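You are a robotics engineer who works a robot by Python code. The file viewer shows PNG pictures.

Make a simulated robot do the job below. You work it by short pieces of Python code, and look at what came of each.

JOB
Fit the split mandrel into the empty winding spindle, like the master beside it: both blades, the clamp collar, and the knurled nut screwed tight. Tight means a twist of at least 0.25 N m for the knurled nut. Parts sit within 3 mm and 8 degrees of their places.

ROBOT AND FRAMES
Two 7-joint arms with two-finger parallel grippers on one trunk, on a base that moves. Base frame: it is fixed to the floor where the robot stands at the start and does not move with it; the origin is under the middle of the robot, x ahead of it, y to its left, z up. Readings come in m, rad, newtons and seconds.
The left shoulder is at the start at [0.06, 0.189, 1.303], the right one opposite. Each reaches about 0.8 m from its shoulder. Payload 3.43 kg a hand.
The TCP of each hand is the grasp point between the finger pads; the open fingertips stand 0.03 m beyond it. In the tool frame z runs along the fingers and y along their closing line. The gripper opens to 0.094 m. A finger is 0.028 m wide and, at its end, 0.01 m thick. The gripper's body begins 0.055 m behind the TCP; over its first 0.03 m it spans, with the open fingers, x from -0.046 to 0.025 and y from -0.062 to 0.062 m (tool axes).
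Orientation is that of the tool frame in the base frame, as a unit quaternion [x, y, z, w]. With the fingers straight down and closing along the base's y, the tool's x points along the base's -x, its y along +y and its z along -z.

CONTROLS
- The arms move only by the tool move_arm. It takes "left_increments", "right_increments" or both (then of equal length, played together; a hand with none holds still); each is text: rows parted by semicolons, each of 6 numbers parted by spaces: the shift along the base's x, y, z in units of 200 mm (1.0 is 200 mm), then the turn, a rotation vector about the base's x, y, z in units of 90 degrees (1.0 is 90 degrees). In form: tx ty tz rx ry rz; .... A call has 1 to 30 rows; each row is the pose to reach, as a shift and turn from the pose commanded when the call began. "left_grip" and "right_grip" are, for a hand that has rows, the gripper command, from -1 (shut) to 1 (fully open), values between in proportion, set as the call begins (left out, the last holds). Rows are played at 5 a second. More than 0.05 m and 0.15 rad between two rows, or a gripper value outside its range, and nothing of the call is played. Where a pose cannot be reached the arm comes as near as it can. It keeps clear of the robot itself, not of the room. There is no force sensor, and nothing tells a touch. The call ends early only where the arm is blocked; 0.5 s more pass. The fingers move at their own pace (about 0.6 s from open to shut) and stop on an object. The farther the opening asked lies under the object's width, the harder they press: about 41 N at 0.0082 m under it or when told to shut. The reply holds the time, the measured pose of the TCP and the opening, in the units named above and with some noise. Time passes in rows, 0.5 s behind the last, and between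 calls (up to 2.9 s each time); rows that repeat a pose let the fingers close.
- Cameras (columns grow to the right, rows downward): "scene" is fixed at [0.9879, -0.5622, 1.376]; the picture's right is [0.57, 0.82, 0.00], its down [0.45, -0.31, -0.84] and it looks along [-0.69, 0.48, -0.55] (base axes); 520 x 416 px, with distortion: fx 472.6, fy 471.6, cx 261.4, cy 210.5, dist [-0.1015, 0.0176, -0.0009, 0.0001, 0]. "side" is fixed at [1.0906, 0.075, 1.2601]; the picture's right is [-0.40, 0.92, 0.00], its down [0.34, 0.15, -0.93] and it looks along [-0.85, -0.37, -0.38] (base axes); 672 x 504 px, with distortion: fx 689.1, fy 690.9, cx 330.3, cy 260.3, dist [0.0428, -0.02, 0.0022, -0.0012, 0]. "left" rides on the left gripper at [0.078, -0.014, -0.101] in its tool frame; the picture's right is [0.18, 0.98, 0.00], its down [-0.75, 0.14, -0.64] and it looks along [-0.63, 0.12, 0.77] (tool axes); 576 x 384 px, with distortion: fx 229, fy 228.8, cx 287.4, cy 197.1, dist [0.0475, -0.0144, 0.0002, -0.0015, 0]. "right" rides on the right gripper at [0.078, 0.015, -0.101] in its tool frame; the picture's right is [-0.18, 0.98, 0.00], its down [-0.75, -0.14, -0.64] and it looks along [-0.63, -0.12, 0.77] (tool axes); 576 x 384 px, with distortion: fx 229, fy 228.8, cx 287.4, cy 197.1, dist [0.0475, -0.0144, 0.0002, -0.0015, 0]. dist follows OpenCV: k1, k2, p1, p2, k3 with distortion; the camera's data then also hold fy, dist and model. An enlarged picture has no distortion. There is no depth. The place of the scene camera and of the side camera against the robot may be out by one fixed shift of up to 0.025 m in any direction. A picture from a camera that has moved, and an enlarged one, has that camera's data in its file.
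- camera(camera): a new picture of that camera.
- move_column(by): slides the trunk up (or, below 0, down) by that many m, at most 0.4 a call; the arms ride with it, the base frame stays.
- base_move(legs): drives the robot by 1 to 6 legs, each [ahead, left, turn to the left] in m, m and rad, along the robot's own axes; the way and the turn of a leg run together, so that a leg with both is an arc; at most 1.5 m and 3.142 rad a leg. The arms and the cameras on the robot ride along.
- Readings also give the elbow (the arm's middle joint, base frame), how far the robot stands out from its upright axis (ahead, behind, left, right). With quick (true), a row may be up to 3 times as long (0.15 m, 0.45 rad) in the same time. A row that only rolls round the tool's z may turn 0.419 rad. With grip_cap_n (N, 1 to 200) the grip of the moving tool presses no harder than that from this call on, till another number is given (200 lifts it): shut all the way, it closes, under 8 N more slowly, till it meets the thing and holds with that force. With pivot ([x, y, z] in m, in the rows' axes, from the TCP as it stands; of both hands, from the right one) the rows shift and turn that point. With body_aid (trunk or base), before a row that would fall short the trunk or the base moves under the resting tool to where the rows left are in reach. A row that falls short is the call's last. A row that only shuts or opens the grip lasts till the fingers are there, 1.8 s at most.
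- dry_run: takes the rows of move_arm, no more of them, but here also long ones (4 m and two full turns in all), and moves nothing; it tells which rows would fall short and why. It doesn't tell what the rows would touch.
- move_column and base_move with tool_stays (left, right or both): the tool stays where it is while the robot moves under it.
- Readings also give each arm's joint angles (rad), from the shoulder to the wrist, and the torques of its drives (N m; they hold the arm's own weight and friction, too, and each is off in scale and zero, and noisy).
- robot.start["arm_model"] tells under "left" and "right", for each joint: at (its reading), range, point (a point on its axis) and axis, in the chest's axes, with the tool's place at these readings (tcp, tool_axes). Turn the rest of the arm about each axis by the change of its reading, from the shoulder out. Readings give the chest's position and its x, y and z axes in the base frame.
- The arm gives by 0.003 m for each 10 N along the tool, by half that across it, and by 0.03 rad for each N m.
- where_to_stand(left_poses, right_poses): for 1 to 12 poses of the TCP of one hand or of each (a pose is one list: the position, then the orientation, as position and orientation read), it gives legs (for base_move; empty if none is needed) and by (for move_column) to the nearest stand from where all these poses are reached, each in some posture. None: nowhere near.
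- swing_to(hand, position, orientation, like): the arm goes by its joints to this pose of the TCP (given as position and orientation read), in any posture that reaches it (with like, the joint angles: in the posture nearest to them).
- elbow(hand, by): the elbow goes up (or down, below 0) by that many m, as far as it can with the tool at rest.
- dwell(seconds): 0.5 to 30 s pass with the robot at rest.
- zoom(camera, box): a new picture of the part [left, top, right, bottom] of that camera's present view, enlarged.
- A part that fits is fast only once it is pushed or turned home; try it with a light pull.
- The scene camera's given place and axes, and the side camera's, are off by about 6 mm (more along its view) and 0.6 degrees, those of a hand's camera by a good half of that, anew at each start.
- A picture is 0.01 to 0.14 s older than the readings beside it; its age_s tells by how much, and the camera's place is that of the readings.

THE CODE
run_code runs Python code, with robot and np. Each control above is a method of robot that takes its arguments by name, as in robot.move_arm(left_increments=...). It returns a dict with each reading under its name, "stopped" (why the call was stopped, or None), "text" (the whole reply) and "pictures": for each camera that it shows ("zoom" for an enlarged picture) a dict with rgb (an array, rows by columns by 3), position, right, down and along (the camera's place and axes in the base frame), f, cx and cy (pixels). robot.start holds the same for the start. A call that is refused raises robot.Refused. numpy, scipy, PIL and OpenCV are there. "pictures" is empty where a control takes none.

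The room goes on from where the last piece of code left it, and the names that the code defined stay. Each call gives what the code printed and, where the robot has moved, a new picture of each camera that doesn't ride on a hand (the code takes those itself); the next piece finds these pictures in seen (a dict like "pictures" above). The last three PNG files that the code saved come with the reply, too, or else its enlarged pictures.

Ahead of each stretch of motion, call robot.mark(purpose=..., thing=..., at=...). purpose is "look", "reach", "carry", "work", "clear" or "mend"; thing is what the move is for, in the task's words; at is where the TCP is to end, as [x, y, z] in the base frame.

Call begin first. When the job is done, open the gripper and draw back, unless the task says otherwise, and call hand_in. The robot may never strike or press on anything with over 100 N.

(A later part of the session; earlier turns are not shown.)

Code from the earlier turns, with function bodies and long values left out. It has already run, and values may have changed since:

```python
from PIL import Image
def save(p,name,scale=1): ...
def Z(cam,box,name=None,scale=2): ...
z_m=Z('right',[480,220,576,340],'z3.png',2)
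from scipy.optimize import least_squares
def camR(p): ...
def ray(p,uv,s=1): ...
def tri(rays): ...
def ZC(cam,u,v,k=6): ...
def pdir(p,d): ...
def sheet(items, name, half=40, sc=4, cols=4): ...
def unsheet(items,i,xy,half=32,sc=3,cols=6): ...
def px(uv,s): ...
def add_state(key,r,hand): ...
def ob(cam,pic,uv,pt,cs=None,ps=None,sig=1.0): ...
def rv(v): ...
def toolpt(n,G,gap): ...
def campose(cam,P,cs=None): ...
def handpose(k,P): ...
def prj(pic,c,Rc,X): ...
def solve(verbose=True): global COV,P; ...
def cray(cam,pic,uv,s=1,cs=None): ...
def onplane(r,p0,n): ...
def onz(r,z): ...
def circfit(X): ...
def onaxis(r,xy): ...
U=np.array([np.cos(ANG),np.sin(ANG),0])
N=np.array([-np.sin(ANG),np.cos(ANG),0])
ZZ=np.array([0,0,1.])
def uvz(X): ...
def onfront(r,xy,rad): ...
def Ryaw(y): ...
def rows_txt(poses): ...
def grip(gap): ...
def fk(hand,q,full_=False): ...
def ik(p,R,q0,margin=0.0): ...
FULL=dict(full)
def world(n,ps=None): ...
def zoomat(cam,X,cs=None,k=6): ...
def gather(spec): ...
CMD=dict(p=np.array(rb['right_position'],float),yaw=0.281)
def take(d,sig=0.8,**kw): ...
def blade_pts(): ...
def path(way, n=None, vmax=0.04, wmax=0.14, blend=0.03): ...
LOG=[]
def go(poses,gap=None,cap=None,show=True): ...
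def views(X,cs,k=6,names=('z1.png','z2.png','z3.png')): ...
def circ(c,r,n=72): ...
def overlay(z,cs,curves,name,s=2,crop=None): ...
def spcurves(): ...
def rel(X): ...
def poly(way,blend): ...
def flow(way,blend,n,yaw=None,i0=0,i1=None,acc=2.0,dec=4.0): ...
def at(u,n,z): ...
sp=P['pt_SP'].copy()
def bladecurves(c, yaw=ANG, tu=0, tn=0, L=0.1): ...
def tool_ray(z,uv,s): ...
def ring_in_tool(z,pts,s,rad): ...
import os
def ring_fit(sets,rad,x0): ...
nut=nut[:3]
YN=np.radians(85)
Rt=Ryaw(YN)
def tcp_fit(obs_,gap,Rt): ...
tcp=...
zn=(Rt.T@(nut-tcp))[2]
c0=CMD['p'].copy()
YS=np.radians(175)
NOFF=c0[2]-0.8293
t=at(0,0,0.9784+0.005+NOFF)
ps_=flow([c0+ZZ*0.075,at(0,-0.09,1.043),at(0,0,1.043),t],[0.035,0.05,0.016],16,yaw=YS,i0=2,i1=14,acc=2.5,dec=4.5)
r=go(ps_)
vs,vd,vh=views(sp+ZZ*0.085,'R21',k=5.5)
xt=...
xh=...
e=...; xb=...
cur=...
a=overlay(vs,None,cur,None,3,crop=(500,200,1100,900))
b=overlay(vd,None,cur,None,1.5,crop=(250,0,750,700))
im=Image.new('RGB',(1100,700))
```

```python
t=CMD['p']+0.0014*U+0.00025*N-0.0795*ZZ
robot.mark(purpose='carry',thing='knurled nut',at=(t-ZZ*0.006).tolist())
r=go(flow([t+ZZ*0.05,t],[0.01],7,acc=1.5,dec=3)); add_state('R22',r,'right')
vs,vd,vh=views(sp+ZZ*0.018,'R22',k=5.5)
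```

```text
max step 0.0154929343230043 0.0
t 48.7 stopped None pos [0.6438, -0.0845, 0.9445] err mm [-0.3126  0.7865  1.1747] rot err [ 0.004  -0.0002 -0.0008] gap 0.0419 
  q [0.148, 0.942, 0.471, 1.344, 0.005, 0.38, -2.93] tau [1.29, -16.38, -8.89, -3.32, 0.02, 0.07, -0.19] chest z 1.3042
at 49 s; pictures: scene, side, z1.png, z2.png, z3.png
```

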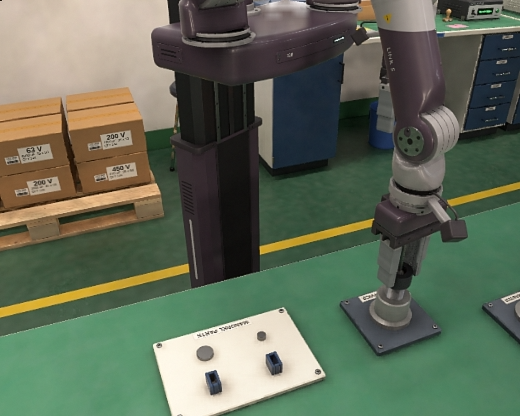

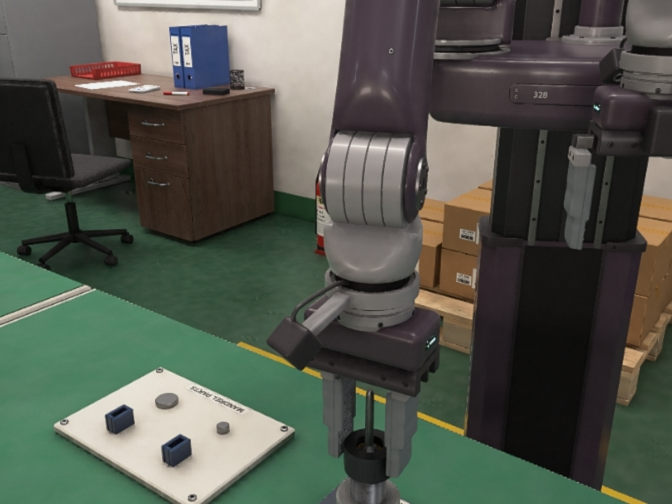

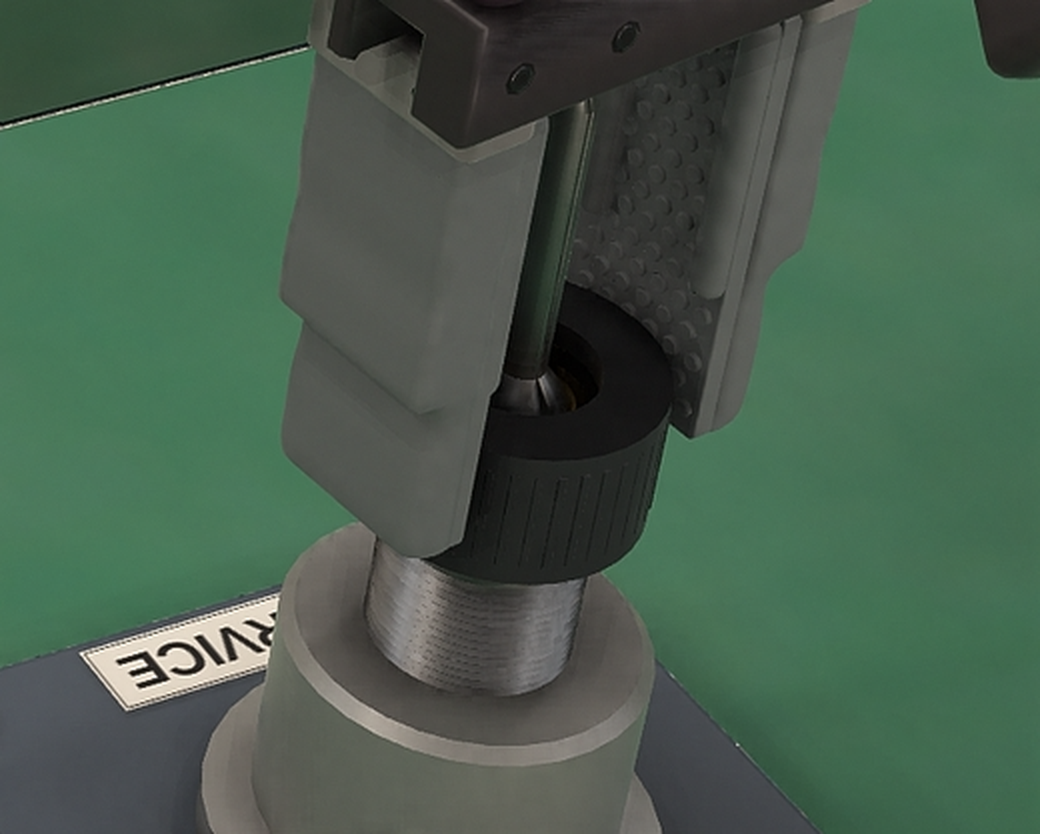

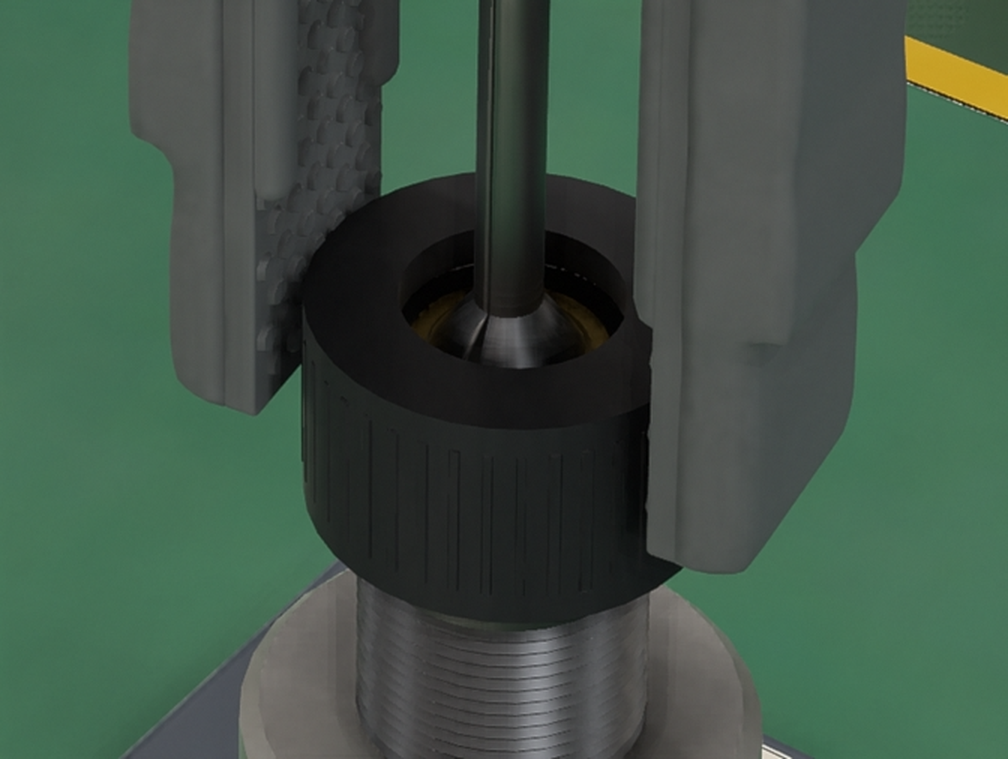

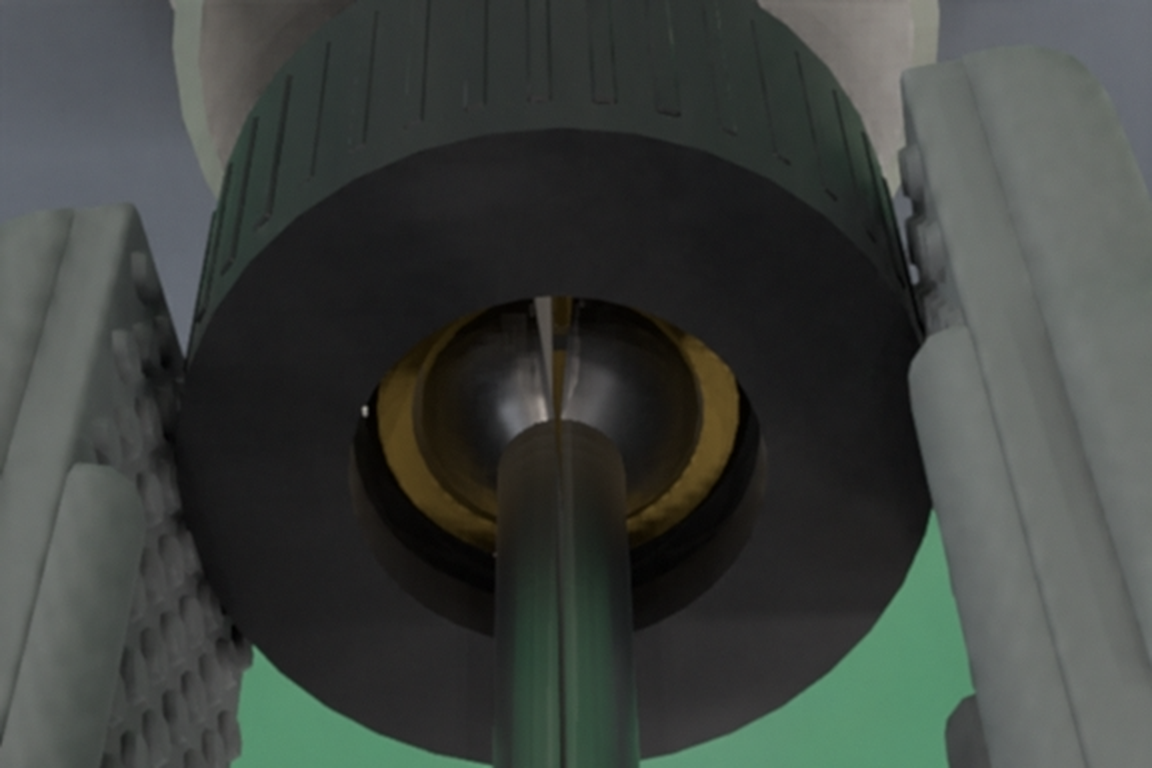

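```python
xt,e=ring_fit([('side',vd,[(303,295),(475,173),(510,429),(380,398),(620,414),(400,188),(620,190)],1.5,None),('scene',vs,[(672,388),(620,309),(545,461),(630,444)],2,None)],0.02085,sp+ZZ*0.028); print('top',rel(xt),e)
xb,e=ring_fit([('side',vd,[(310,512),(350,568),(420,609),(510,624),(600,613),(670,576)],1.5,None),('scene',vs,[(440,562),(490,579),(540,584),(600,570),(635,543)],2,None)],0.02085,sp+ZZ*0.005); print('bottom',rel(xb),e)
d=rel((xt+xb)/2); assert np.hypot(d[0],d[1])<0.8
t=CMD['p']-U*d[0]/1000-N*d[1]/1000-ZZ*(rel(xb)[2]/1000+0.002)
r=go([(t+ZZ*0.005,YS),(t+ZZ*0.002,YS),(t,YS)]); add_state('R23',r,'right')
vs,vd,vh=views(sp+ZZ*0.012,'R23',k=5.5)
```

```text
top [-0.3827  0.1948 27.8218] [ 0.4 -1.2 -0.3  1.5 -0.1 -0.2  2.   0.2  0.2  0.5 -1.1]
bottom [-0.1307  0.6118  5.0952] [-0.4  0.2  2.6  1.4  0.8 -2.2 -2.4 -0.7  0.3 -1.3 -1.9]
t 49.5 stopped None pos [0.644, -0.0864, 0.9382] err mm [-0.2744 -0.6637  1.97  ] rot err [ 0.0019 -0.0021 -0.0008] gap 0.0417 
  q [0.148, 0.962, 0.473, 1.332, 0.002, 0.372, -2.927] tau [0.63, -17.36, -8.69, -3.04, 0.0, -0.04, -0.13] chest z 1.3042
at 50 s; pictures: scene, side, z1.png, z2.png, z3.png
```

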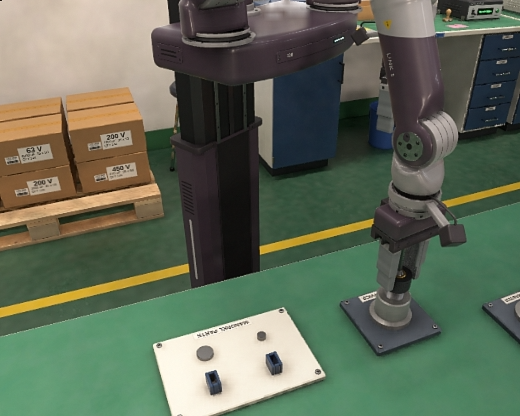

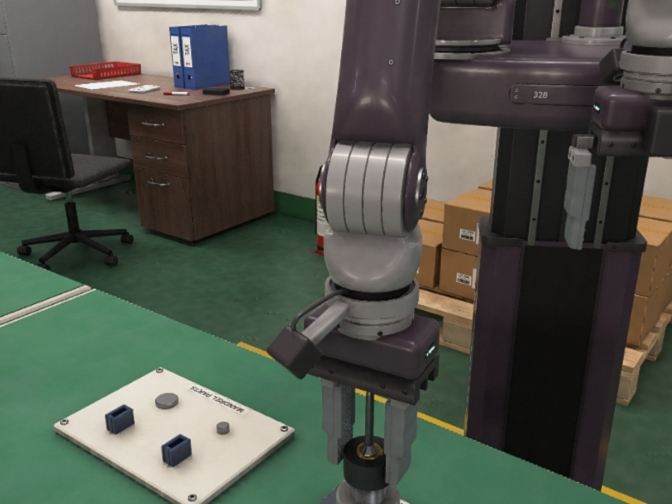

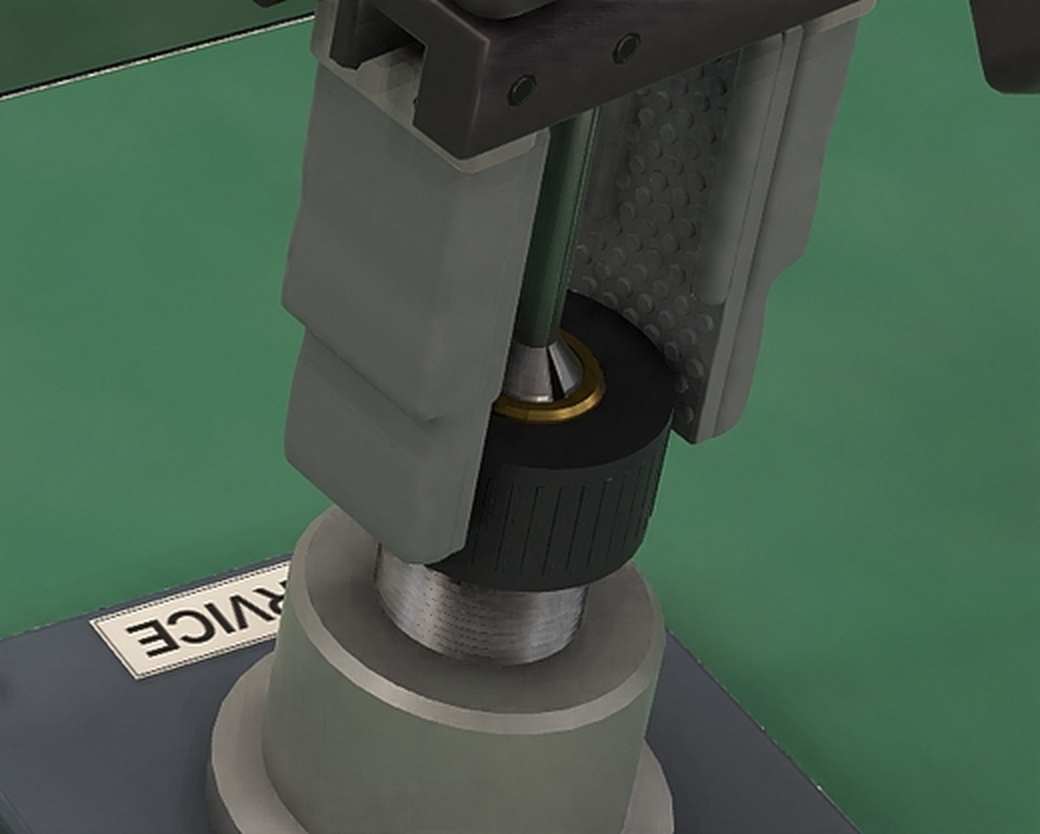

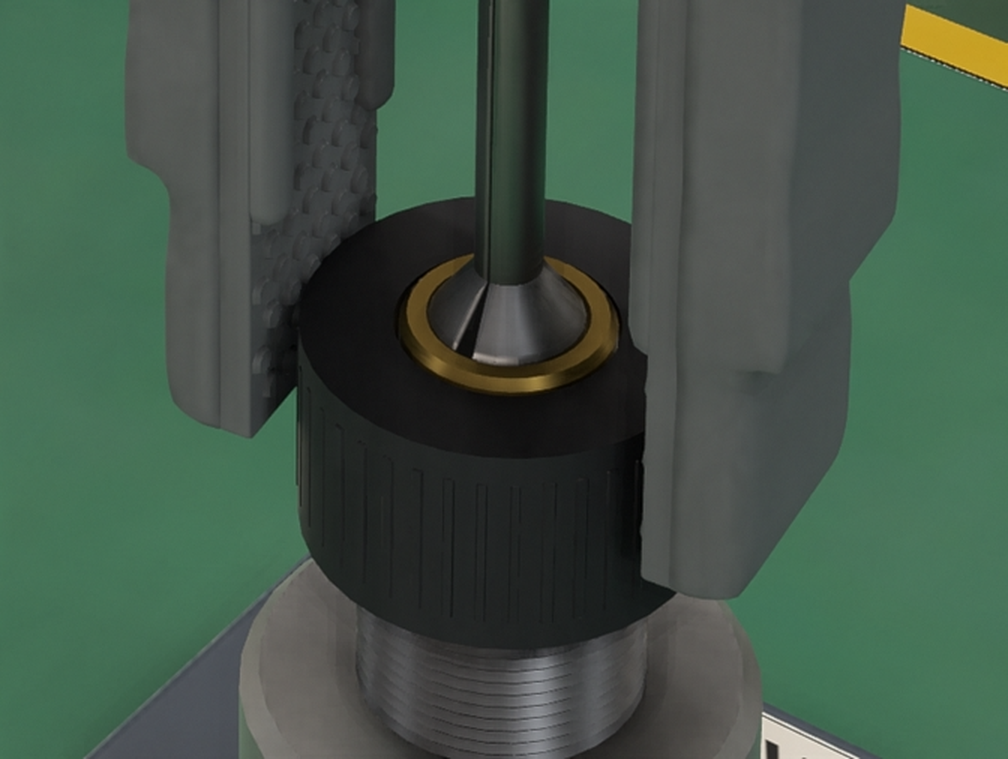

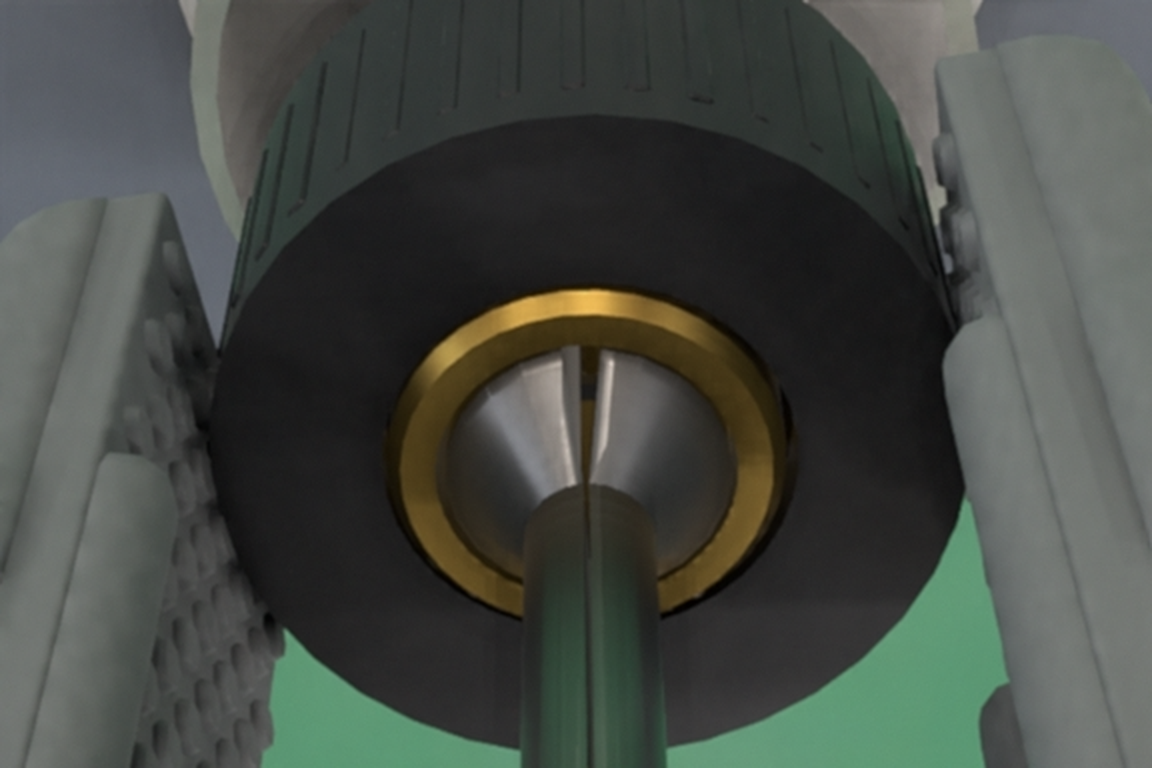

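```python
xt,e=ring_fit([('side',vd,[(299,322),(473,197),(510,457),(380,428),(620,440),(400,210),(620,217)],1.5,None),('scene',vs,[(675,395),(620,312),(548,468),(630,452)],2,None)],0.02085,sp+ZZ*0.021); print('top',rel(xt),e)
from scipy.ndimage import map_coordinates, gaussian_filter
def edge_score(z,cs,X,sign_dir,d=1.2):
    c,Rc=campose(z['cam'],P,cs); uv=prj(z,c,Rc,X); g=z.setdefault('g',gaussian_filter(z['rgb'].astype(float),(0.7,0.7,0)))
    t=np.gradient(uv,axis=0); n=np.stack([-t[:,1],t[:,0]],1); n/=np.linalg.norm(n,axis=1)[:,None]
    S=lambda q: np.stack([map_coordinates(g[...,k],[q[:,1],q[:,0]],order=1,mode='nearest') for k in range(3)],1)
    a,b=S(uv+n*d),S(uv-n*d); return np.mean(np.minimum(np.linalg.norm(np.log(a+10)-np.log(b+10),axis=1),0.6))
def nut_height(vd,lo=0.011,hi=0.025):
    az=np.arctan2(*(campose('side',P)[0]-sp)[[1,0]]); hs=np.arange(lo,hi,0.00005); out=[]
    def arc(h,a0,a1,r=0.02085): a=az+np.radians(np.linspace(a0,a1,50)); return sp+np.stack([r*np.cos(a),r*np.sin(a),h+0*a],1)
    top=[edge_score(vd,None,arc(h,145,215),0) for h in hs]; fr=[edge_score(vd,None,arc(h,-35,35),0) for h in hs]; bot=[edge_score(vd,None,arc(h-0.023,-35,35),0) for h in hs]
    return [round(hs[np.argmax(s)]*1000,2) for s in (top,fr,bot)]
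print(nut_height(vd))
for c,y,rr in LOG[-4:]: print(c,rr['right_position'],rr['right_joint torques'])
```

```text
top [ 0.0692  0.0752 21.0195] [ 0.6 -1.1  0.3  2.3  0.6  0.8  1.7 -0.4  1.1  0.  -2.1]
[np.float64(20.95), np.float64(20.8), np.float64(20.75)]
[ 0.5948 -0.333   0.8687] [0.5938, -0.3318, 0.8704] [0.97, -16.48, -8.23, -2.92, -0.03, 0.07, -0.21]
[ 0.6427 -0.0852  1.0228] [0.643, -0.0847, 1.0239] [1.02, -16.12, -8.88, -3.27, -0.07, -0.07, -0.14]
[ 0.6441 -0.0853  0.9433] [0.6438, -0.0845, 0.9445] [1.29, -16.38, -8.89, -3.32, 0.02, 0.07, -0.19]
[ 0.6443 -0.0857  0.9362] [0.644, -0.0864, 0.9382] [0.63, -17.36, -8.69, -3.04, 0.0, -0.04, -0.13]
at 50 s; pictures: none, as the robot has not moved
```

```python
t=CMD['p']-ZZ*0.003
r=go([(t+ZZ*0.001,YS),(t,YS)]); add_state('R24',r,'right')
vs,vd,vh=views(sp+ZZ*0.012,'R24',k=5.5,names=('x.png','z2.png','x.png')); os.remove('x.png')
print(nut_height(vd))
```

```text
t 50.0 stopped None pos [0.644, -0.0864, 0.9382] err mm [-0.2744 -0.6637  4.97  ] rot err [ 0.0019 -0.0021 -0.0008] gap 0.0416 
  q [0.15, 0.967, 0.471, 1.325, 0.002, 0.375, -2.927] tau [0.78, -13.78, -7.39, -3.02, 0.01, -0.3, -0.17] chest z 1.3047
[np.float64(21.05), np.float64(20.8), np.float64(20.75)]
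at 50 s; pictures: scene, side, z2.png
```

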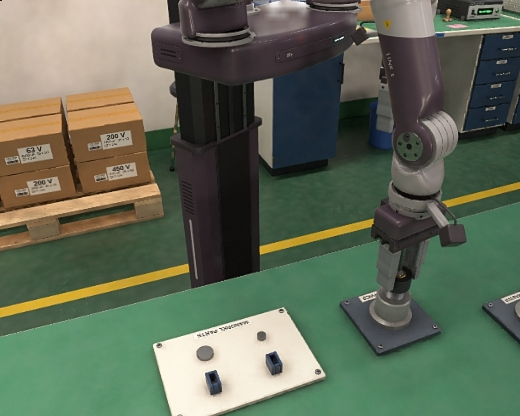

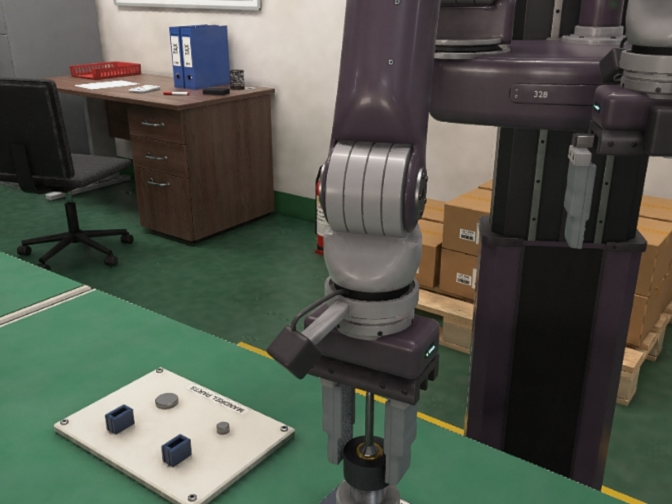

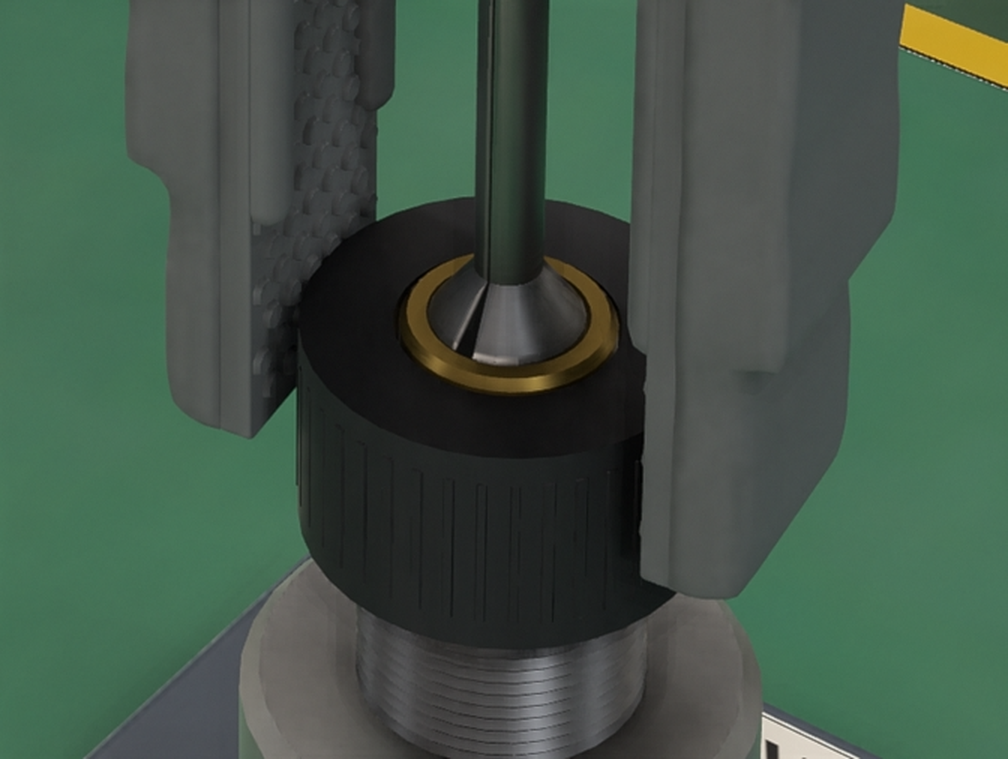

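```python
def roll(y1,step=0.40,z=None):
    dy=y1-CMD['yaw']; n=max(1,int(np.ceil(abs(dy)/step+0.8))); w=np.ones(n)
    if n>2: w[0]=w[-1]=0.6
    f=np.cumsum(w)/w.sum(); return [(CMD['p'].copy(),CMD['yaw']+dy*k) for k in f]
def check(name='z2.png',k=5.5):
    z=zoomat('side',sp+ZZ*0.012,None,k)[0]; h=nut_height(z); print('nut top mm',[float(v) for v in h])
    if name: save(z,name,1.5)
    return z,h
robot.mark(purpose='work',thing='knurled nut',at=CMD['p'].tolist())
r=go(roll(YS-np.pi,0.3)); z,h=check()
```

```text
t 52.8 stopped None pos [0.6433, -0.0835, 0.9375] err mm [-0.9744  2.2363  4.27  ] rot err [ 0.0023  0.0079 -0.0028] gap 0.0413 
  q [0.15, 0.977, 0.456, 1.33, 0.007, 0.384, 0.211] tau [1.53, -14.2, -8.21, -3.81, -0.13, -0.57, -0.18] chest z 1.3045
nut top mm [20.1, 20.05, 19.95]
at 53 s; pictures: scene, side, z2.png
```

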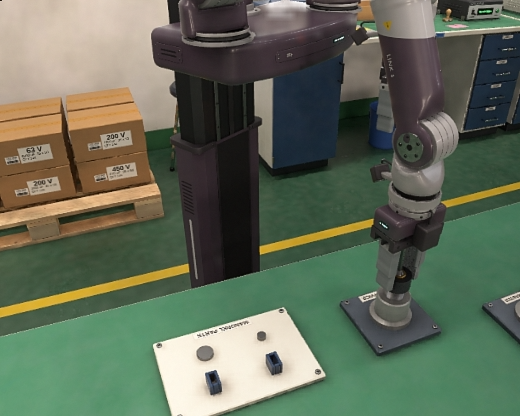

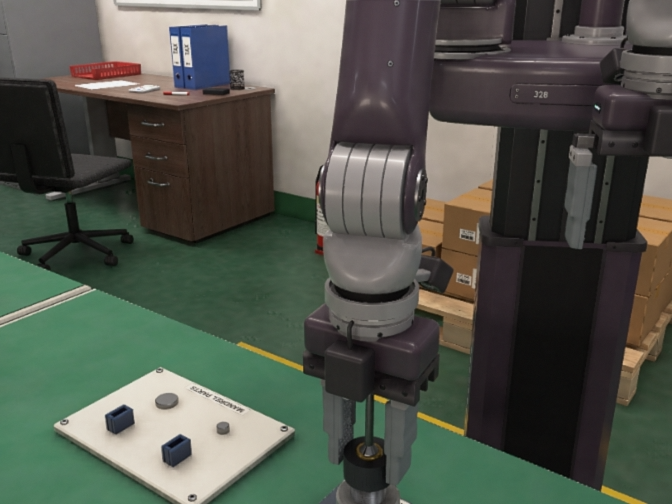

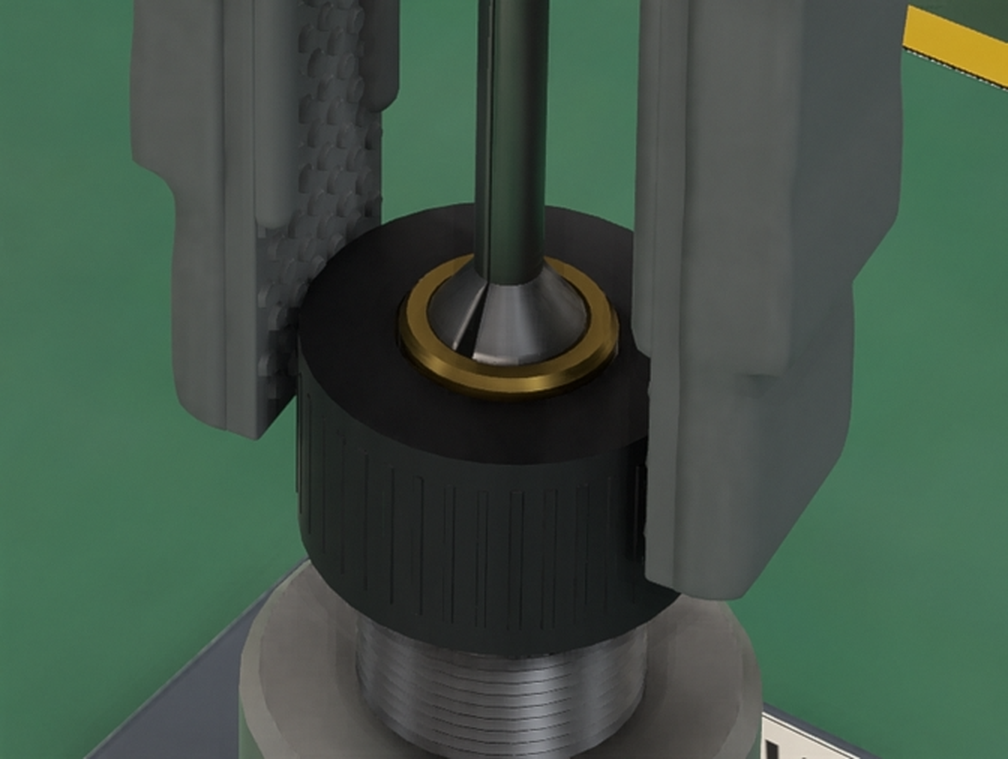

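```python
YE=np.radians(-159)
r=go(roll(YE)); z,h=check()
```

```text
t 54.7 stopped None pos [0.6433, -0.085, 0.9357] err mm [-0.9744  0.7363  2.47  ] rot err [ 0.0043 -0.0012 -0.0027] gap 0.0413 
  q [0.152, 0.969, 0.471, 1.325, 0.012, 0.374, 2.892] tau [1.51, -15.37, -7.39, -2.49, -0.03, -0.22, -0.18] chest z 1.3045
nut top mm [19.65, 19.4, 19.35]
at 55 s; pictures: scene, side, z2.png
```

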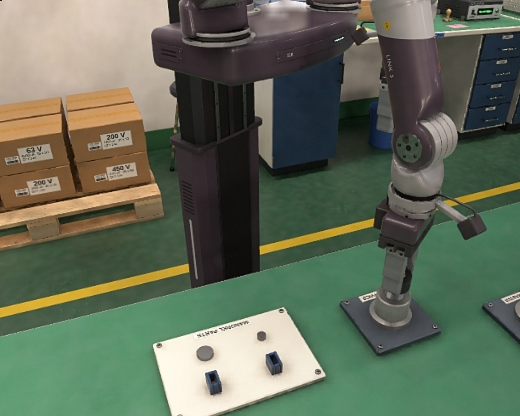

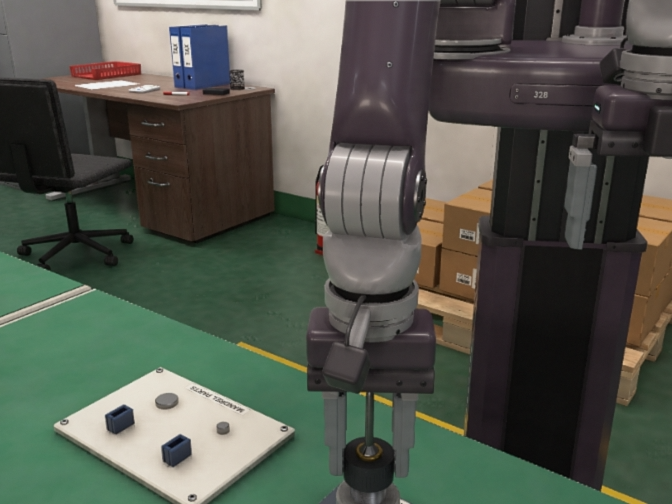

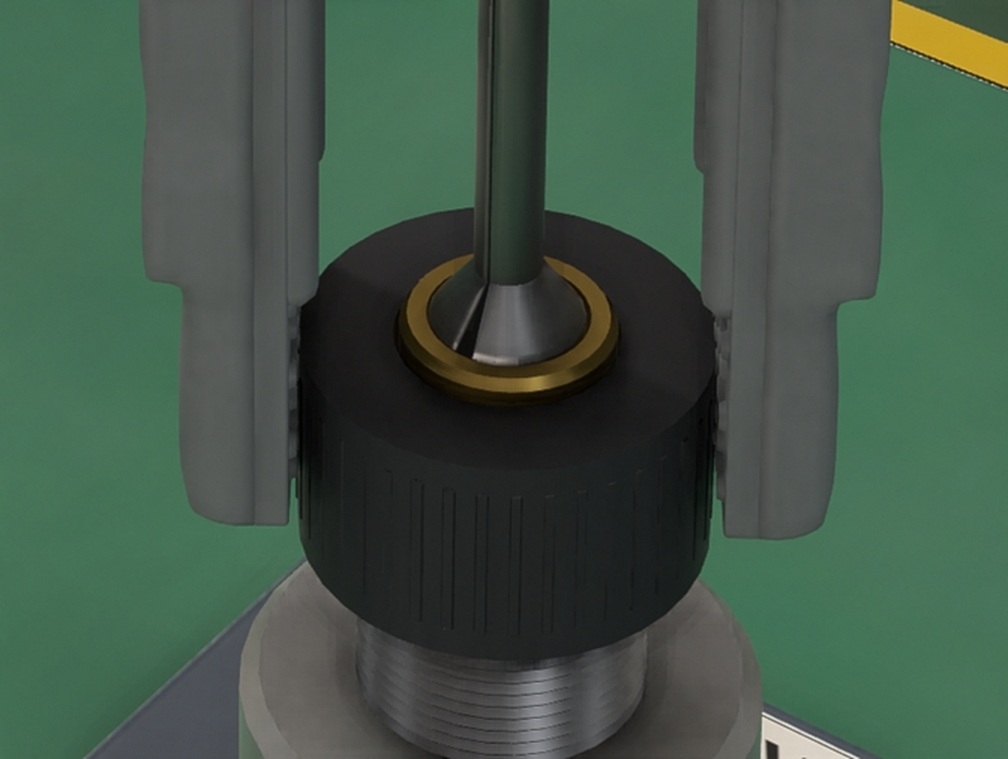

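```python
def back():
    return go([(CMD['p'].copy(),CMD['yaw'])]+roll(YS),gap=0.053)
r=back(); add_state('R25',r,'right'); z,h=check()
FULL['right']=robot.camera(camera='right')['pictures']['right']
vh=zoomat('right',sp+ZZ*0.015,'R25',5)[0]; save(vh,'z3.png',2)
```

```text
t 58.5 stopped None pos [0.6441, -0.0854, 0.935] err mm [-0.1744  0.3363  1.77  ] rot err [-0.002   0.0001  0.0032] gap 0.0535 
  q [0.147, 0.977, 0.469, 1.319, -0.007, 0.374, -2.92] tau [1.17, -15.9, -8.28, -3.06, 0.02, 0.06, -0.12] chest z 1.3056
nut top mm [19.55, 19.4, 19.35]
at 59 s; pictures: scene, side, z2.png, z3.png
```

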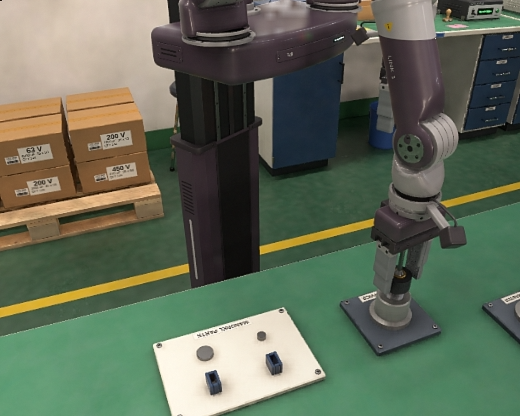

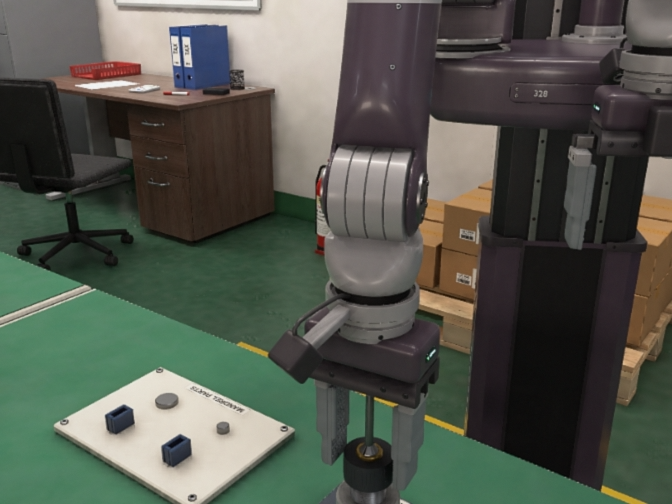

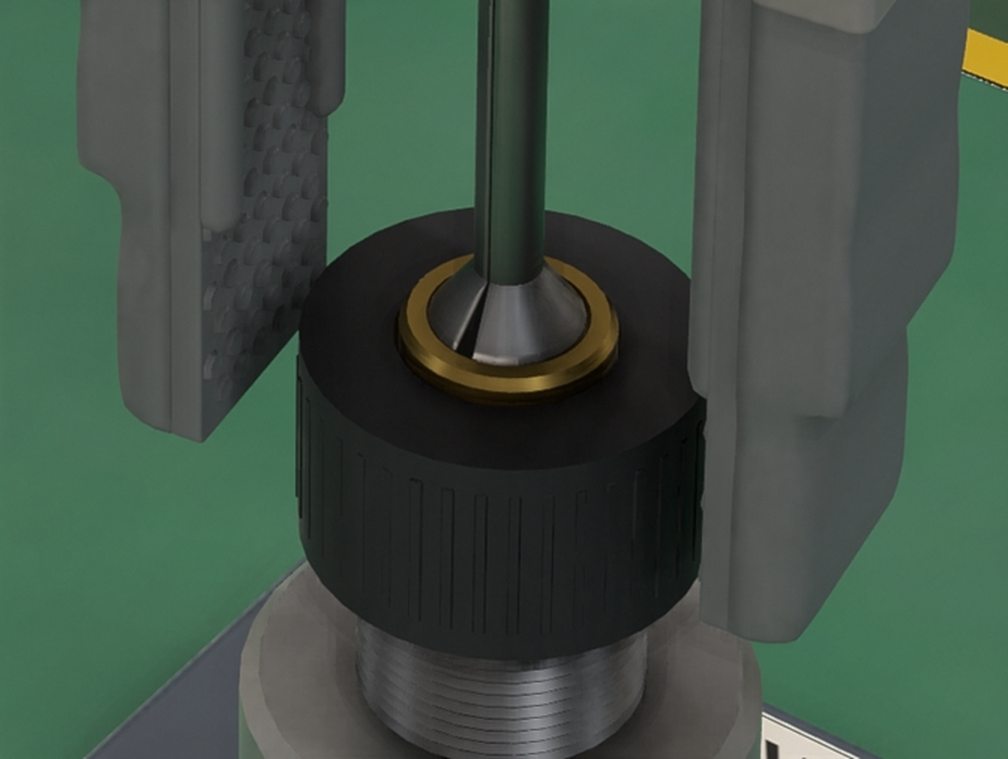

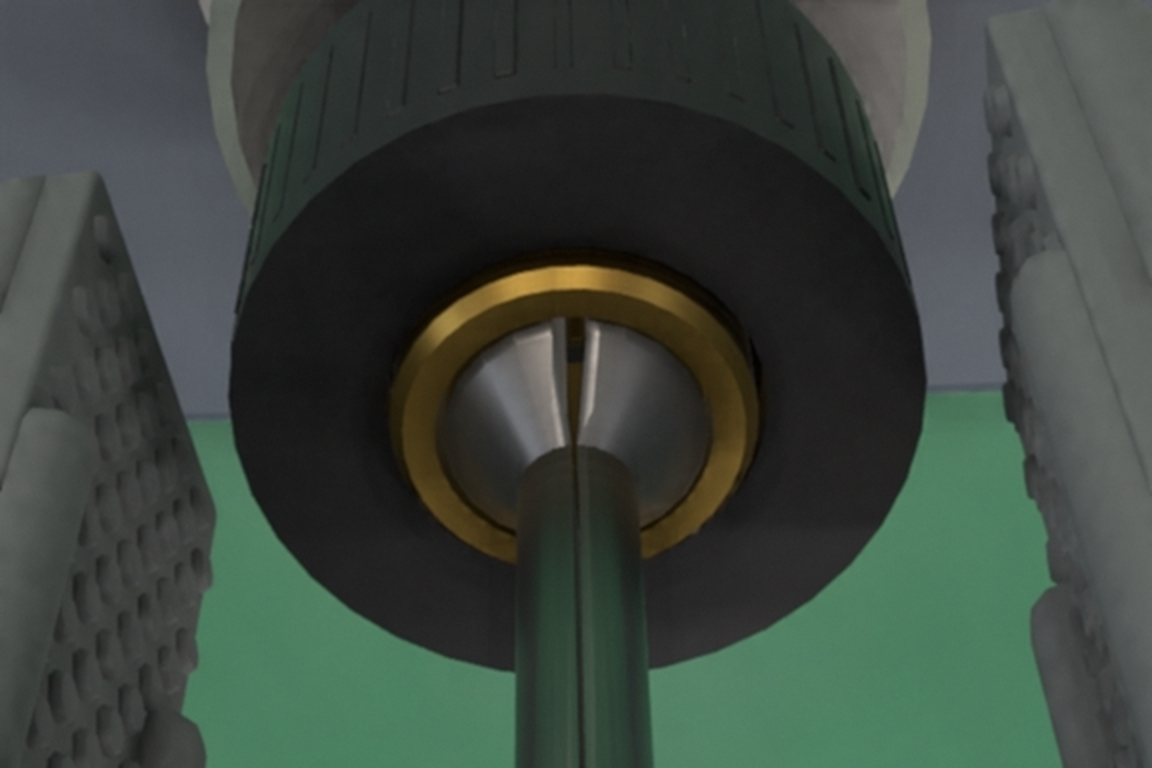

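```python
print(ring_in_tool(vh,[(229,390),(926,375),(575,94),(400,638),(780,622),(330,185),(820,178)],2,0.02085))
def stroke(y1=YE,cap=15,step=0.40):
    return go([(CMD['p'].copy(),CMD['yaw'])]+roll(y1,step),gap=0.0,cap=cap)
r=stroke(); z,h=check(None)
if abs(h[1]-18.0)<0.3:
    r=back(); r=stroke(); z,h=check()
```

```text
(array([-0.3943,  0.2625, 15.3391]), array([ 0.0248,  0.0292,  0.0938, -0.0422,  0.0354, -0.033 , -0.1093]))
t 63.6 stopped None pos [0.6435, -0.0841, 0.9334] err mm [-0.7744  1.6363  0.17  ] rot err [-0.0023  0.0016 -0.0066] gap 0.0414 
  q [0.147, 0.983, 0.463, 1.328, -0.009, 0.367, 2.922] tau [1.07, -19.06, -10.55, -4.2, -0.06, -0.38, -0.24] chest z 1.3056
nut top mm [18.3, 18.05, 17.95]
t 67.7 stopped None pos [0.6439, -0.0853, 0.9347] err mm [-0.3744  0.4363  1.47  ] rot err [-0.0038  0.0042  0.0032] gap 0.0524 
  q [0.147, 0.991, 0.452, 1.328, -0.007, 0.372, -2.918] tau [1.05, -15.63, -8.35, -3.18, 0.02, 0.04, -0.15] chest z 1.3077
t 72.4 stopped None pos [0.6444, -0.0845, 0.9332] err mm [ 0.1256  1.2363 -0.03  ] rot err [ 0.0039  0.0007 -0.0047] gap 0.0417 
  q [0.15, 0.979, 0.487, 1.302, 0.009, 0.372, 2.901] tau [1.64, -18.1, -10.89, -4.9, -0.26, -0.62, -0.1] chest z 1.3077
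nut top mm [16.65, 16.65, 16.55]
at 72 s; pictures: scene, side, z2.png
```

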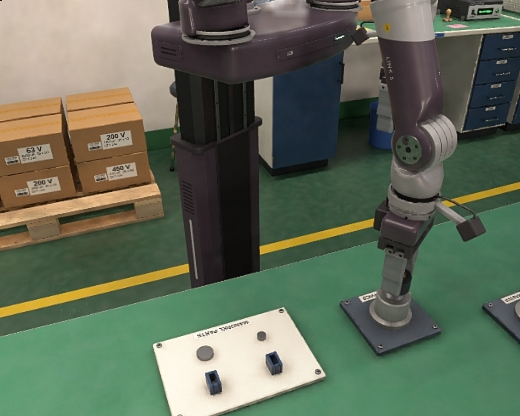

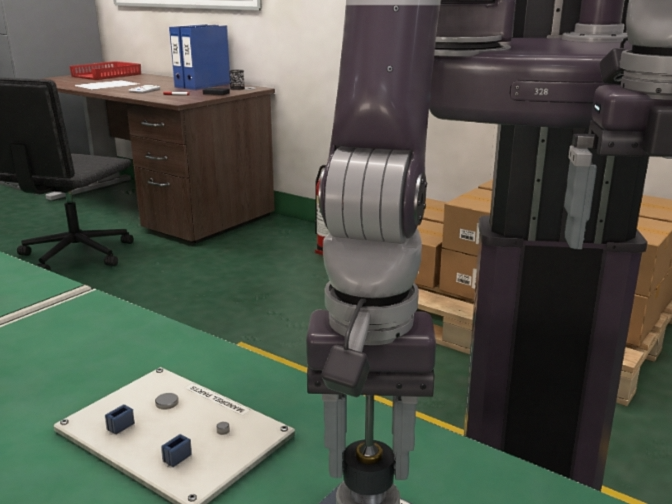

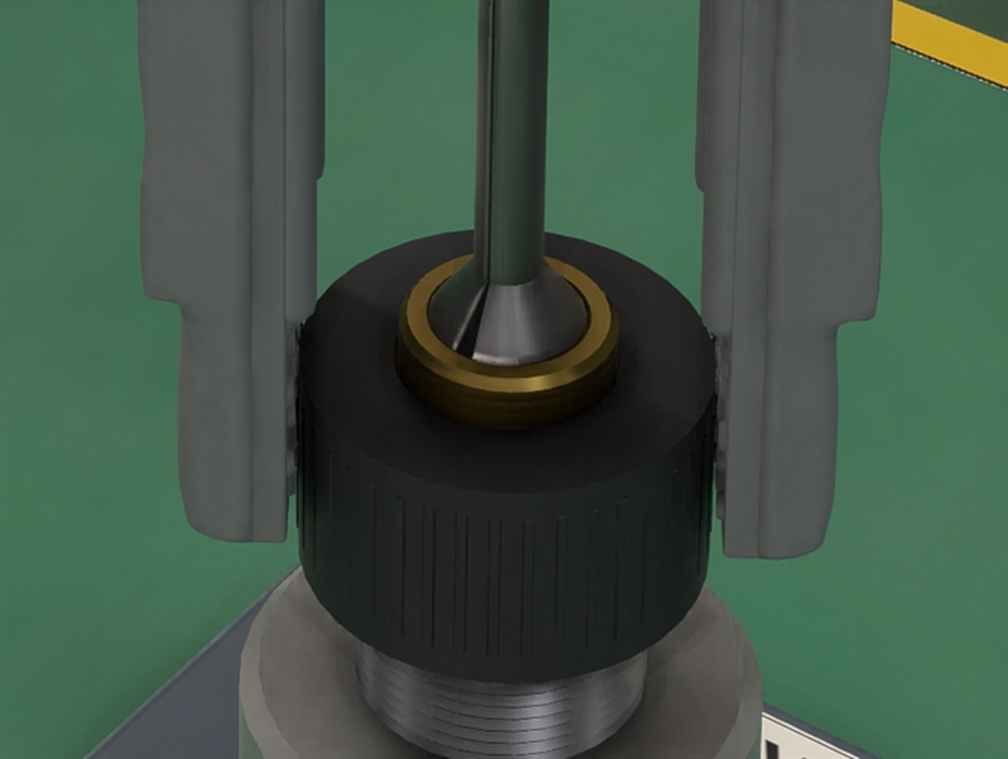

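```python
Mc=P['pt_M1']+(P['pt_SP']-P['pt_S1']); z_m['cam']='right'
best=None
def mscore(dx,dy,h):
    c=Mc+[dx,dy,0]; az=np.arctan2(*(campose('right',P,'R0')[0]-c)[[1,0]])
    def arc(h,a0,a1,r): a=az+np.radians(np.linspace(a0,a1,40)); return c+np.stack([r*np.cos(a),r*np.sin(a),h+0*a],1)
    nutS=edge_score(z_m,'R0',arc(h,100,150,0.02085),0)+edge_score(z_m,'R0',arc(h,210,260,0.02085),0)+edge_score(z_m,'R0',arc(h-0.023,-70,70,0.02085),0)
    return nutS
hs=np.arange(0.011,0.018,0.0001); print(hs[np.argmax([mscore(0,0,h) for h in hs])])
cur=[(circ(Mc+ZZ*h,r_),c_) for h,r_,c_ in [(0.014,0.02085,(255,255,0)),(-0.009,0.02085,(255,255,0)),(0.021,0.011,(255,0,0)),(0.028,0.004,(255,0,0)),(0.079,0.002,(255,0,0))]]
overlay(z_m,'R0',cur,'s.png',5,crop=(1700,550,2700,1400));
```

```text
0.014999999999999975
at 72 s; pictures: s.png
```

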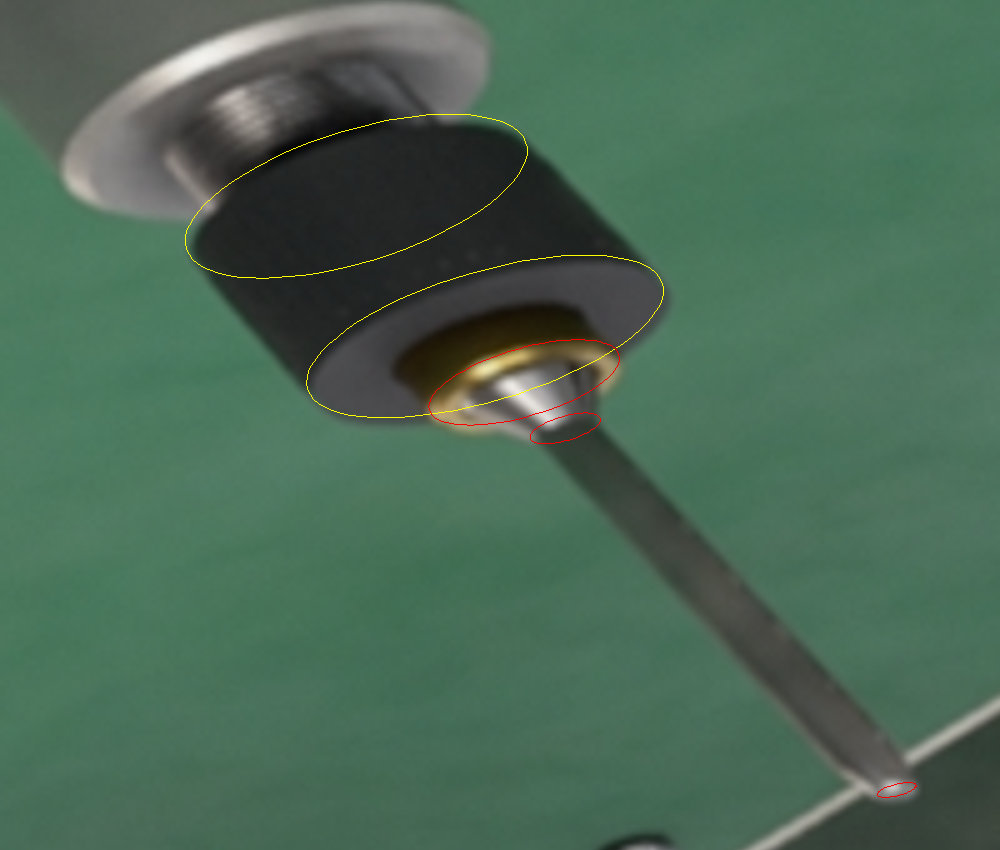

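```python
r=back(); r=stroke(); z,h=check()
if abs(h[1]-15.25)<0.2: r=back()
```

```text
t 76.4 stopped None pos [0.645, -0.0858, 0.9337] err mm [ 0.7256 -0.0637  0.47  ] rot err [-0.0038  0.0042  0.0032] gap 0.053 
  q [0.147, 0.967, 0.508, 1.283, -0.01, 0.386, -2.915] tau [1.08, -16.08, -8.18, -3.07, 0.04, -0.07, -0.15] chest z 1.3077
t 81.4 stopped None pos [0.6431, -0.085, 0.9331] err mm [-1.1744  0.7363 -0.13  ] rot err [-0.0004  0.002  -0.0047] gap 0.0418 
  q [0.147, 0.976, 0.499, 1.292, -0.005, 0.374, 2.915] tau [0.77, -17.6, -9.92, -3.89, -0.16, -0.26, -0.09] chest z 1.3093
nut top mm [15.45, 15.25, 15.15]
t 85.5 stopped None pos [0.6444, -0.0853, 0.9356] err mm [0.1256 0.4363 2.37  ] rot err [-0.0059  0.0023  0.0032] gap 0.0526 
  q [0.147, 0.967, 0.518, 1.272, -0.012, 0.384, -2.915] tau [1.17, -15.99, -8.04, -3.0, 0.03, -0.09, -0.19] chest z 1.3093
at 85 s; pictures: scene, side, z2.png
```

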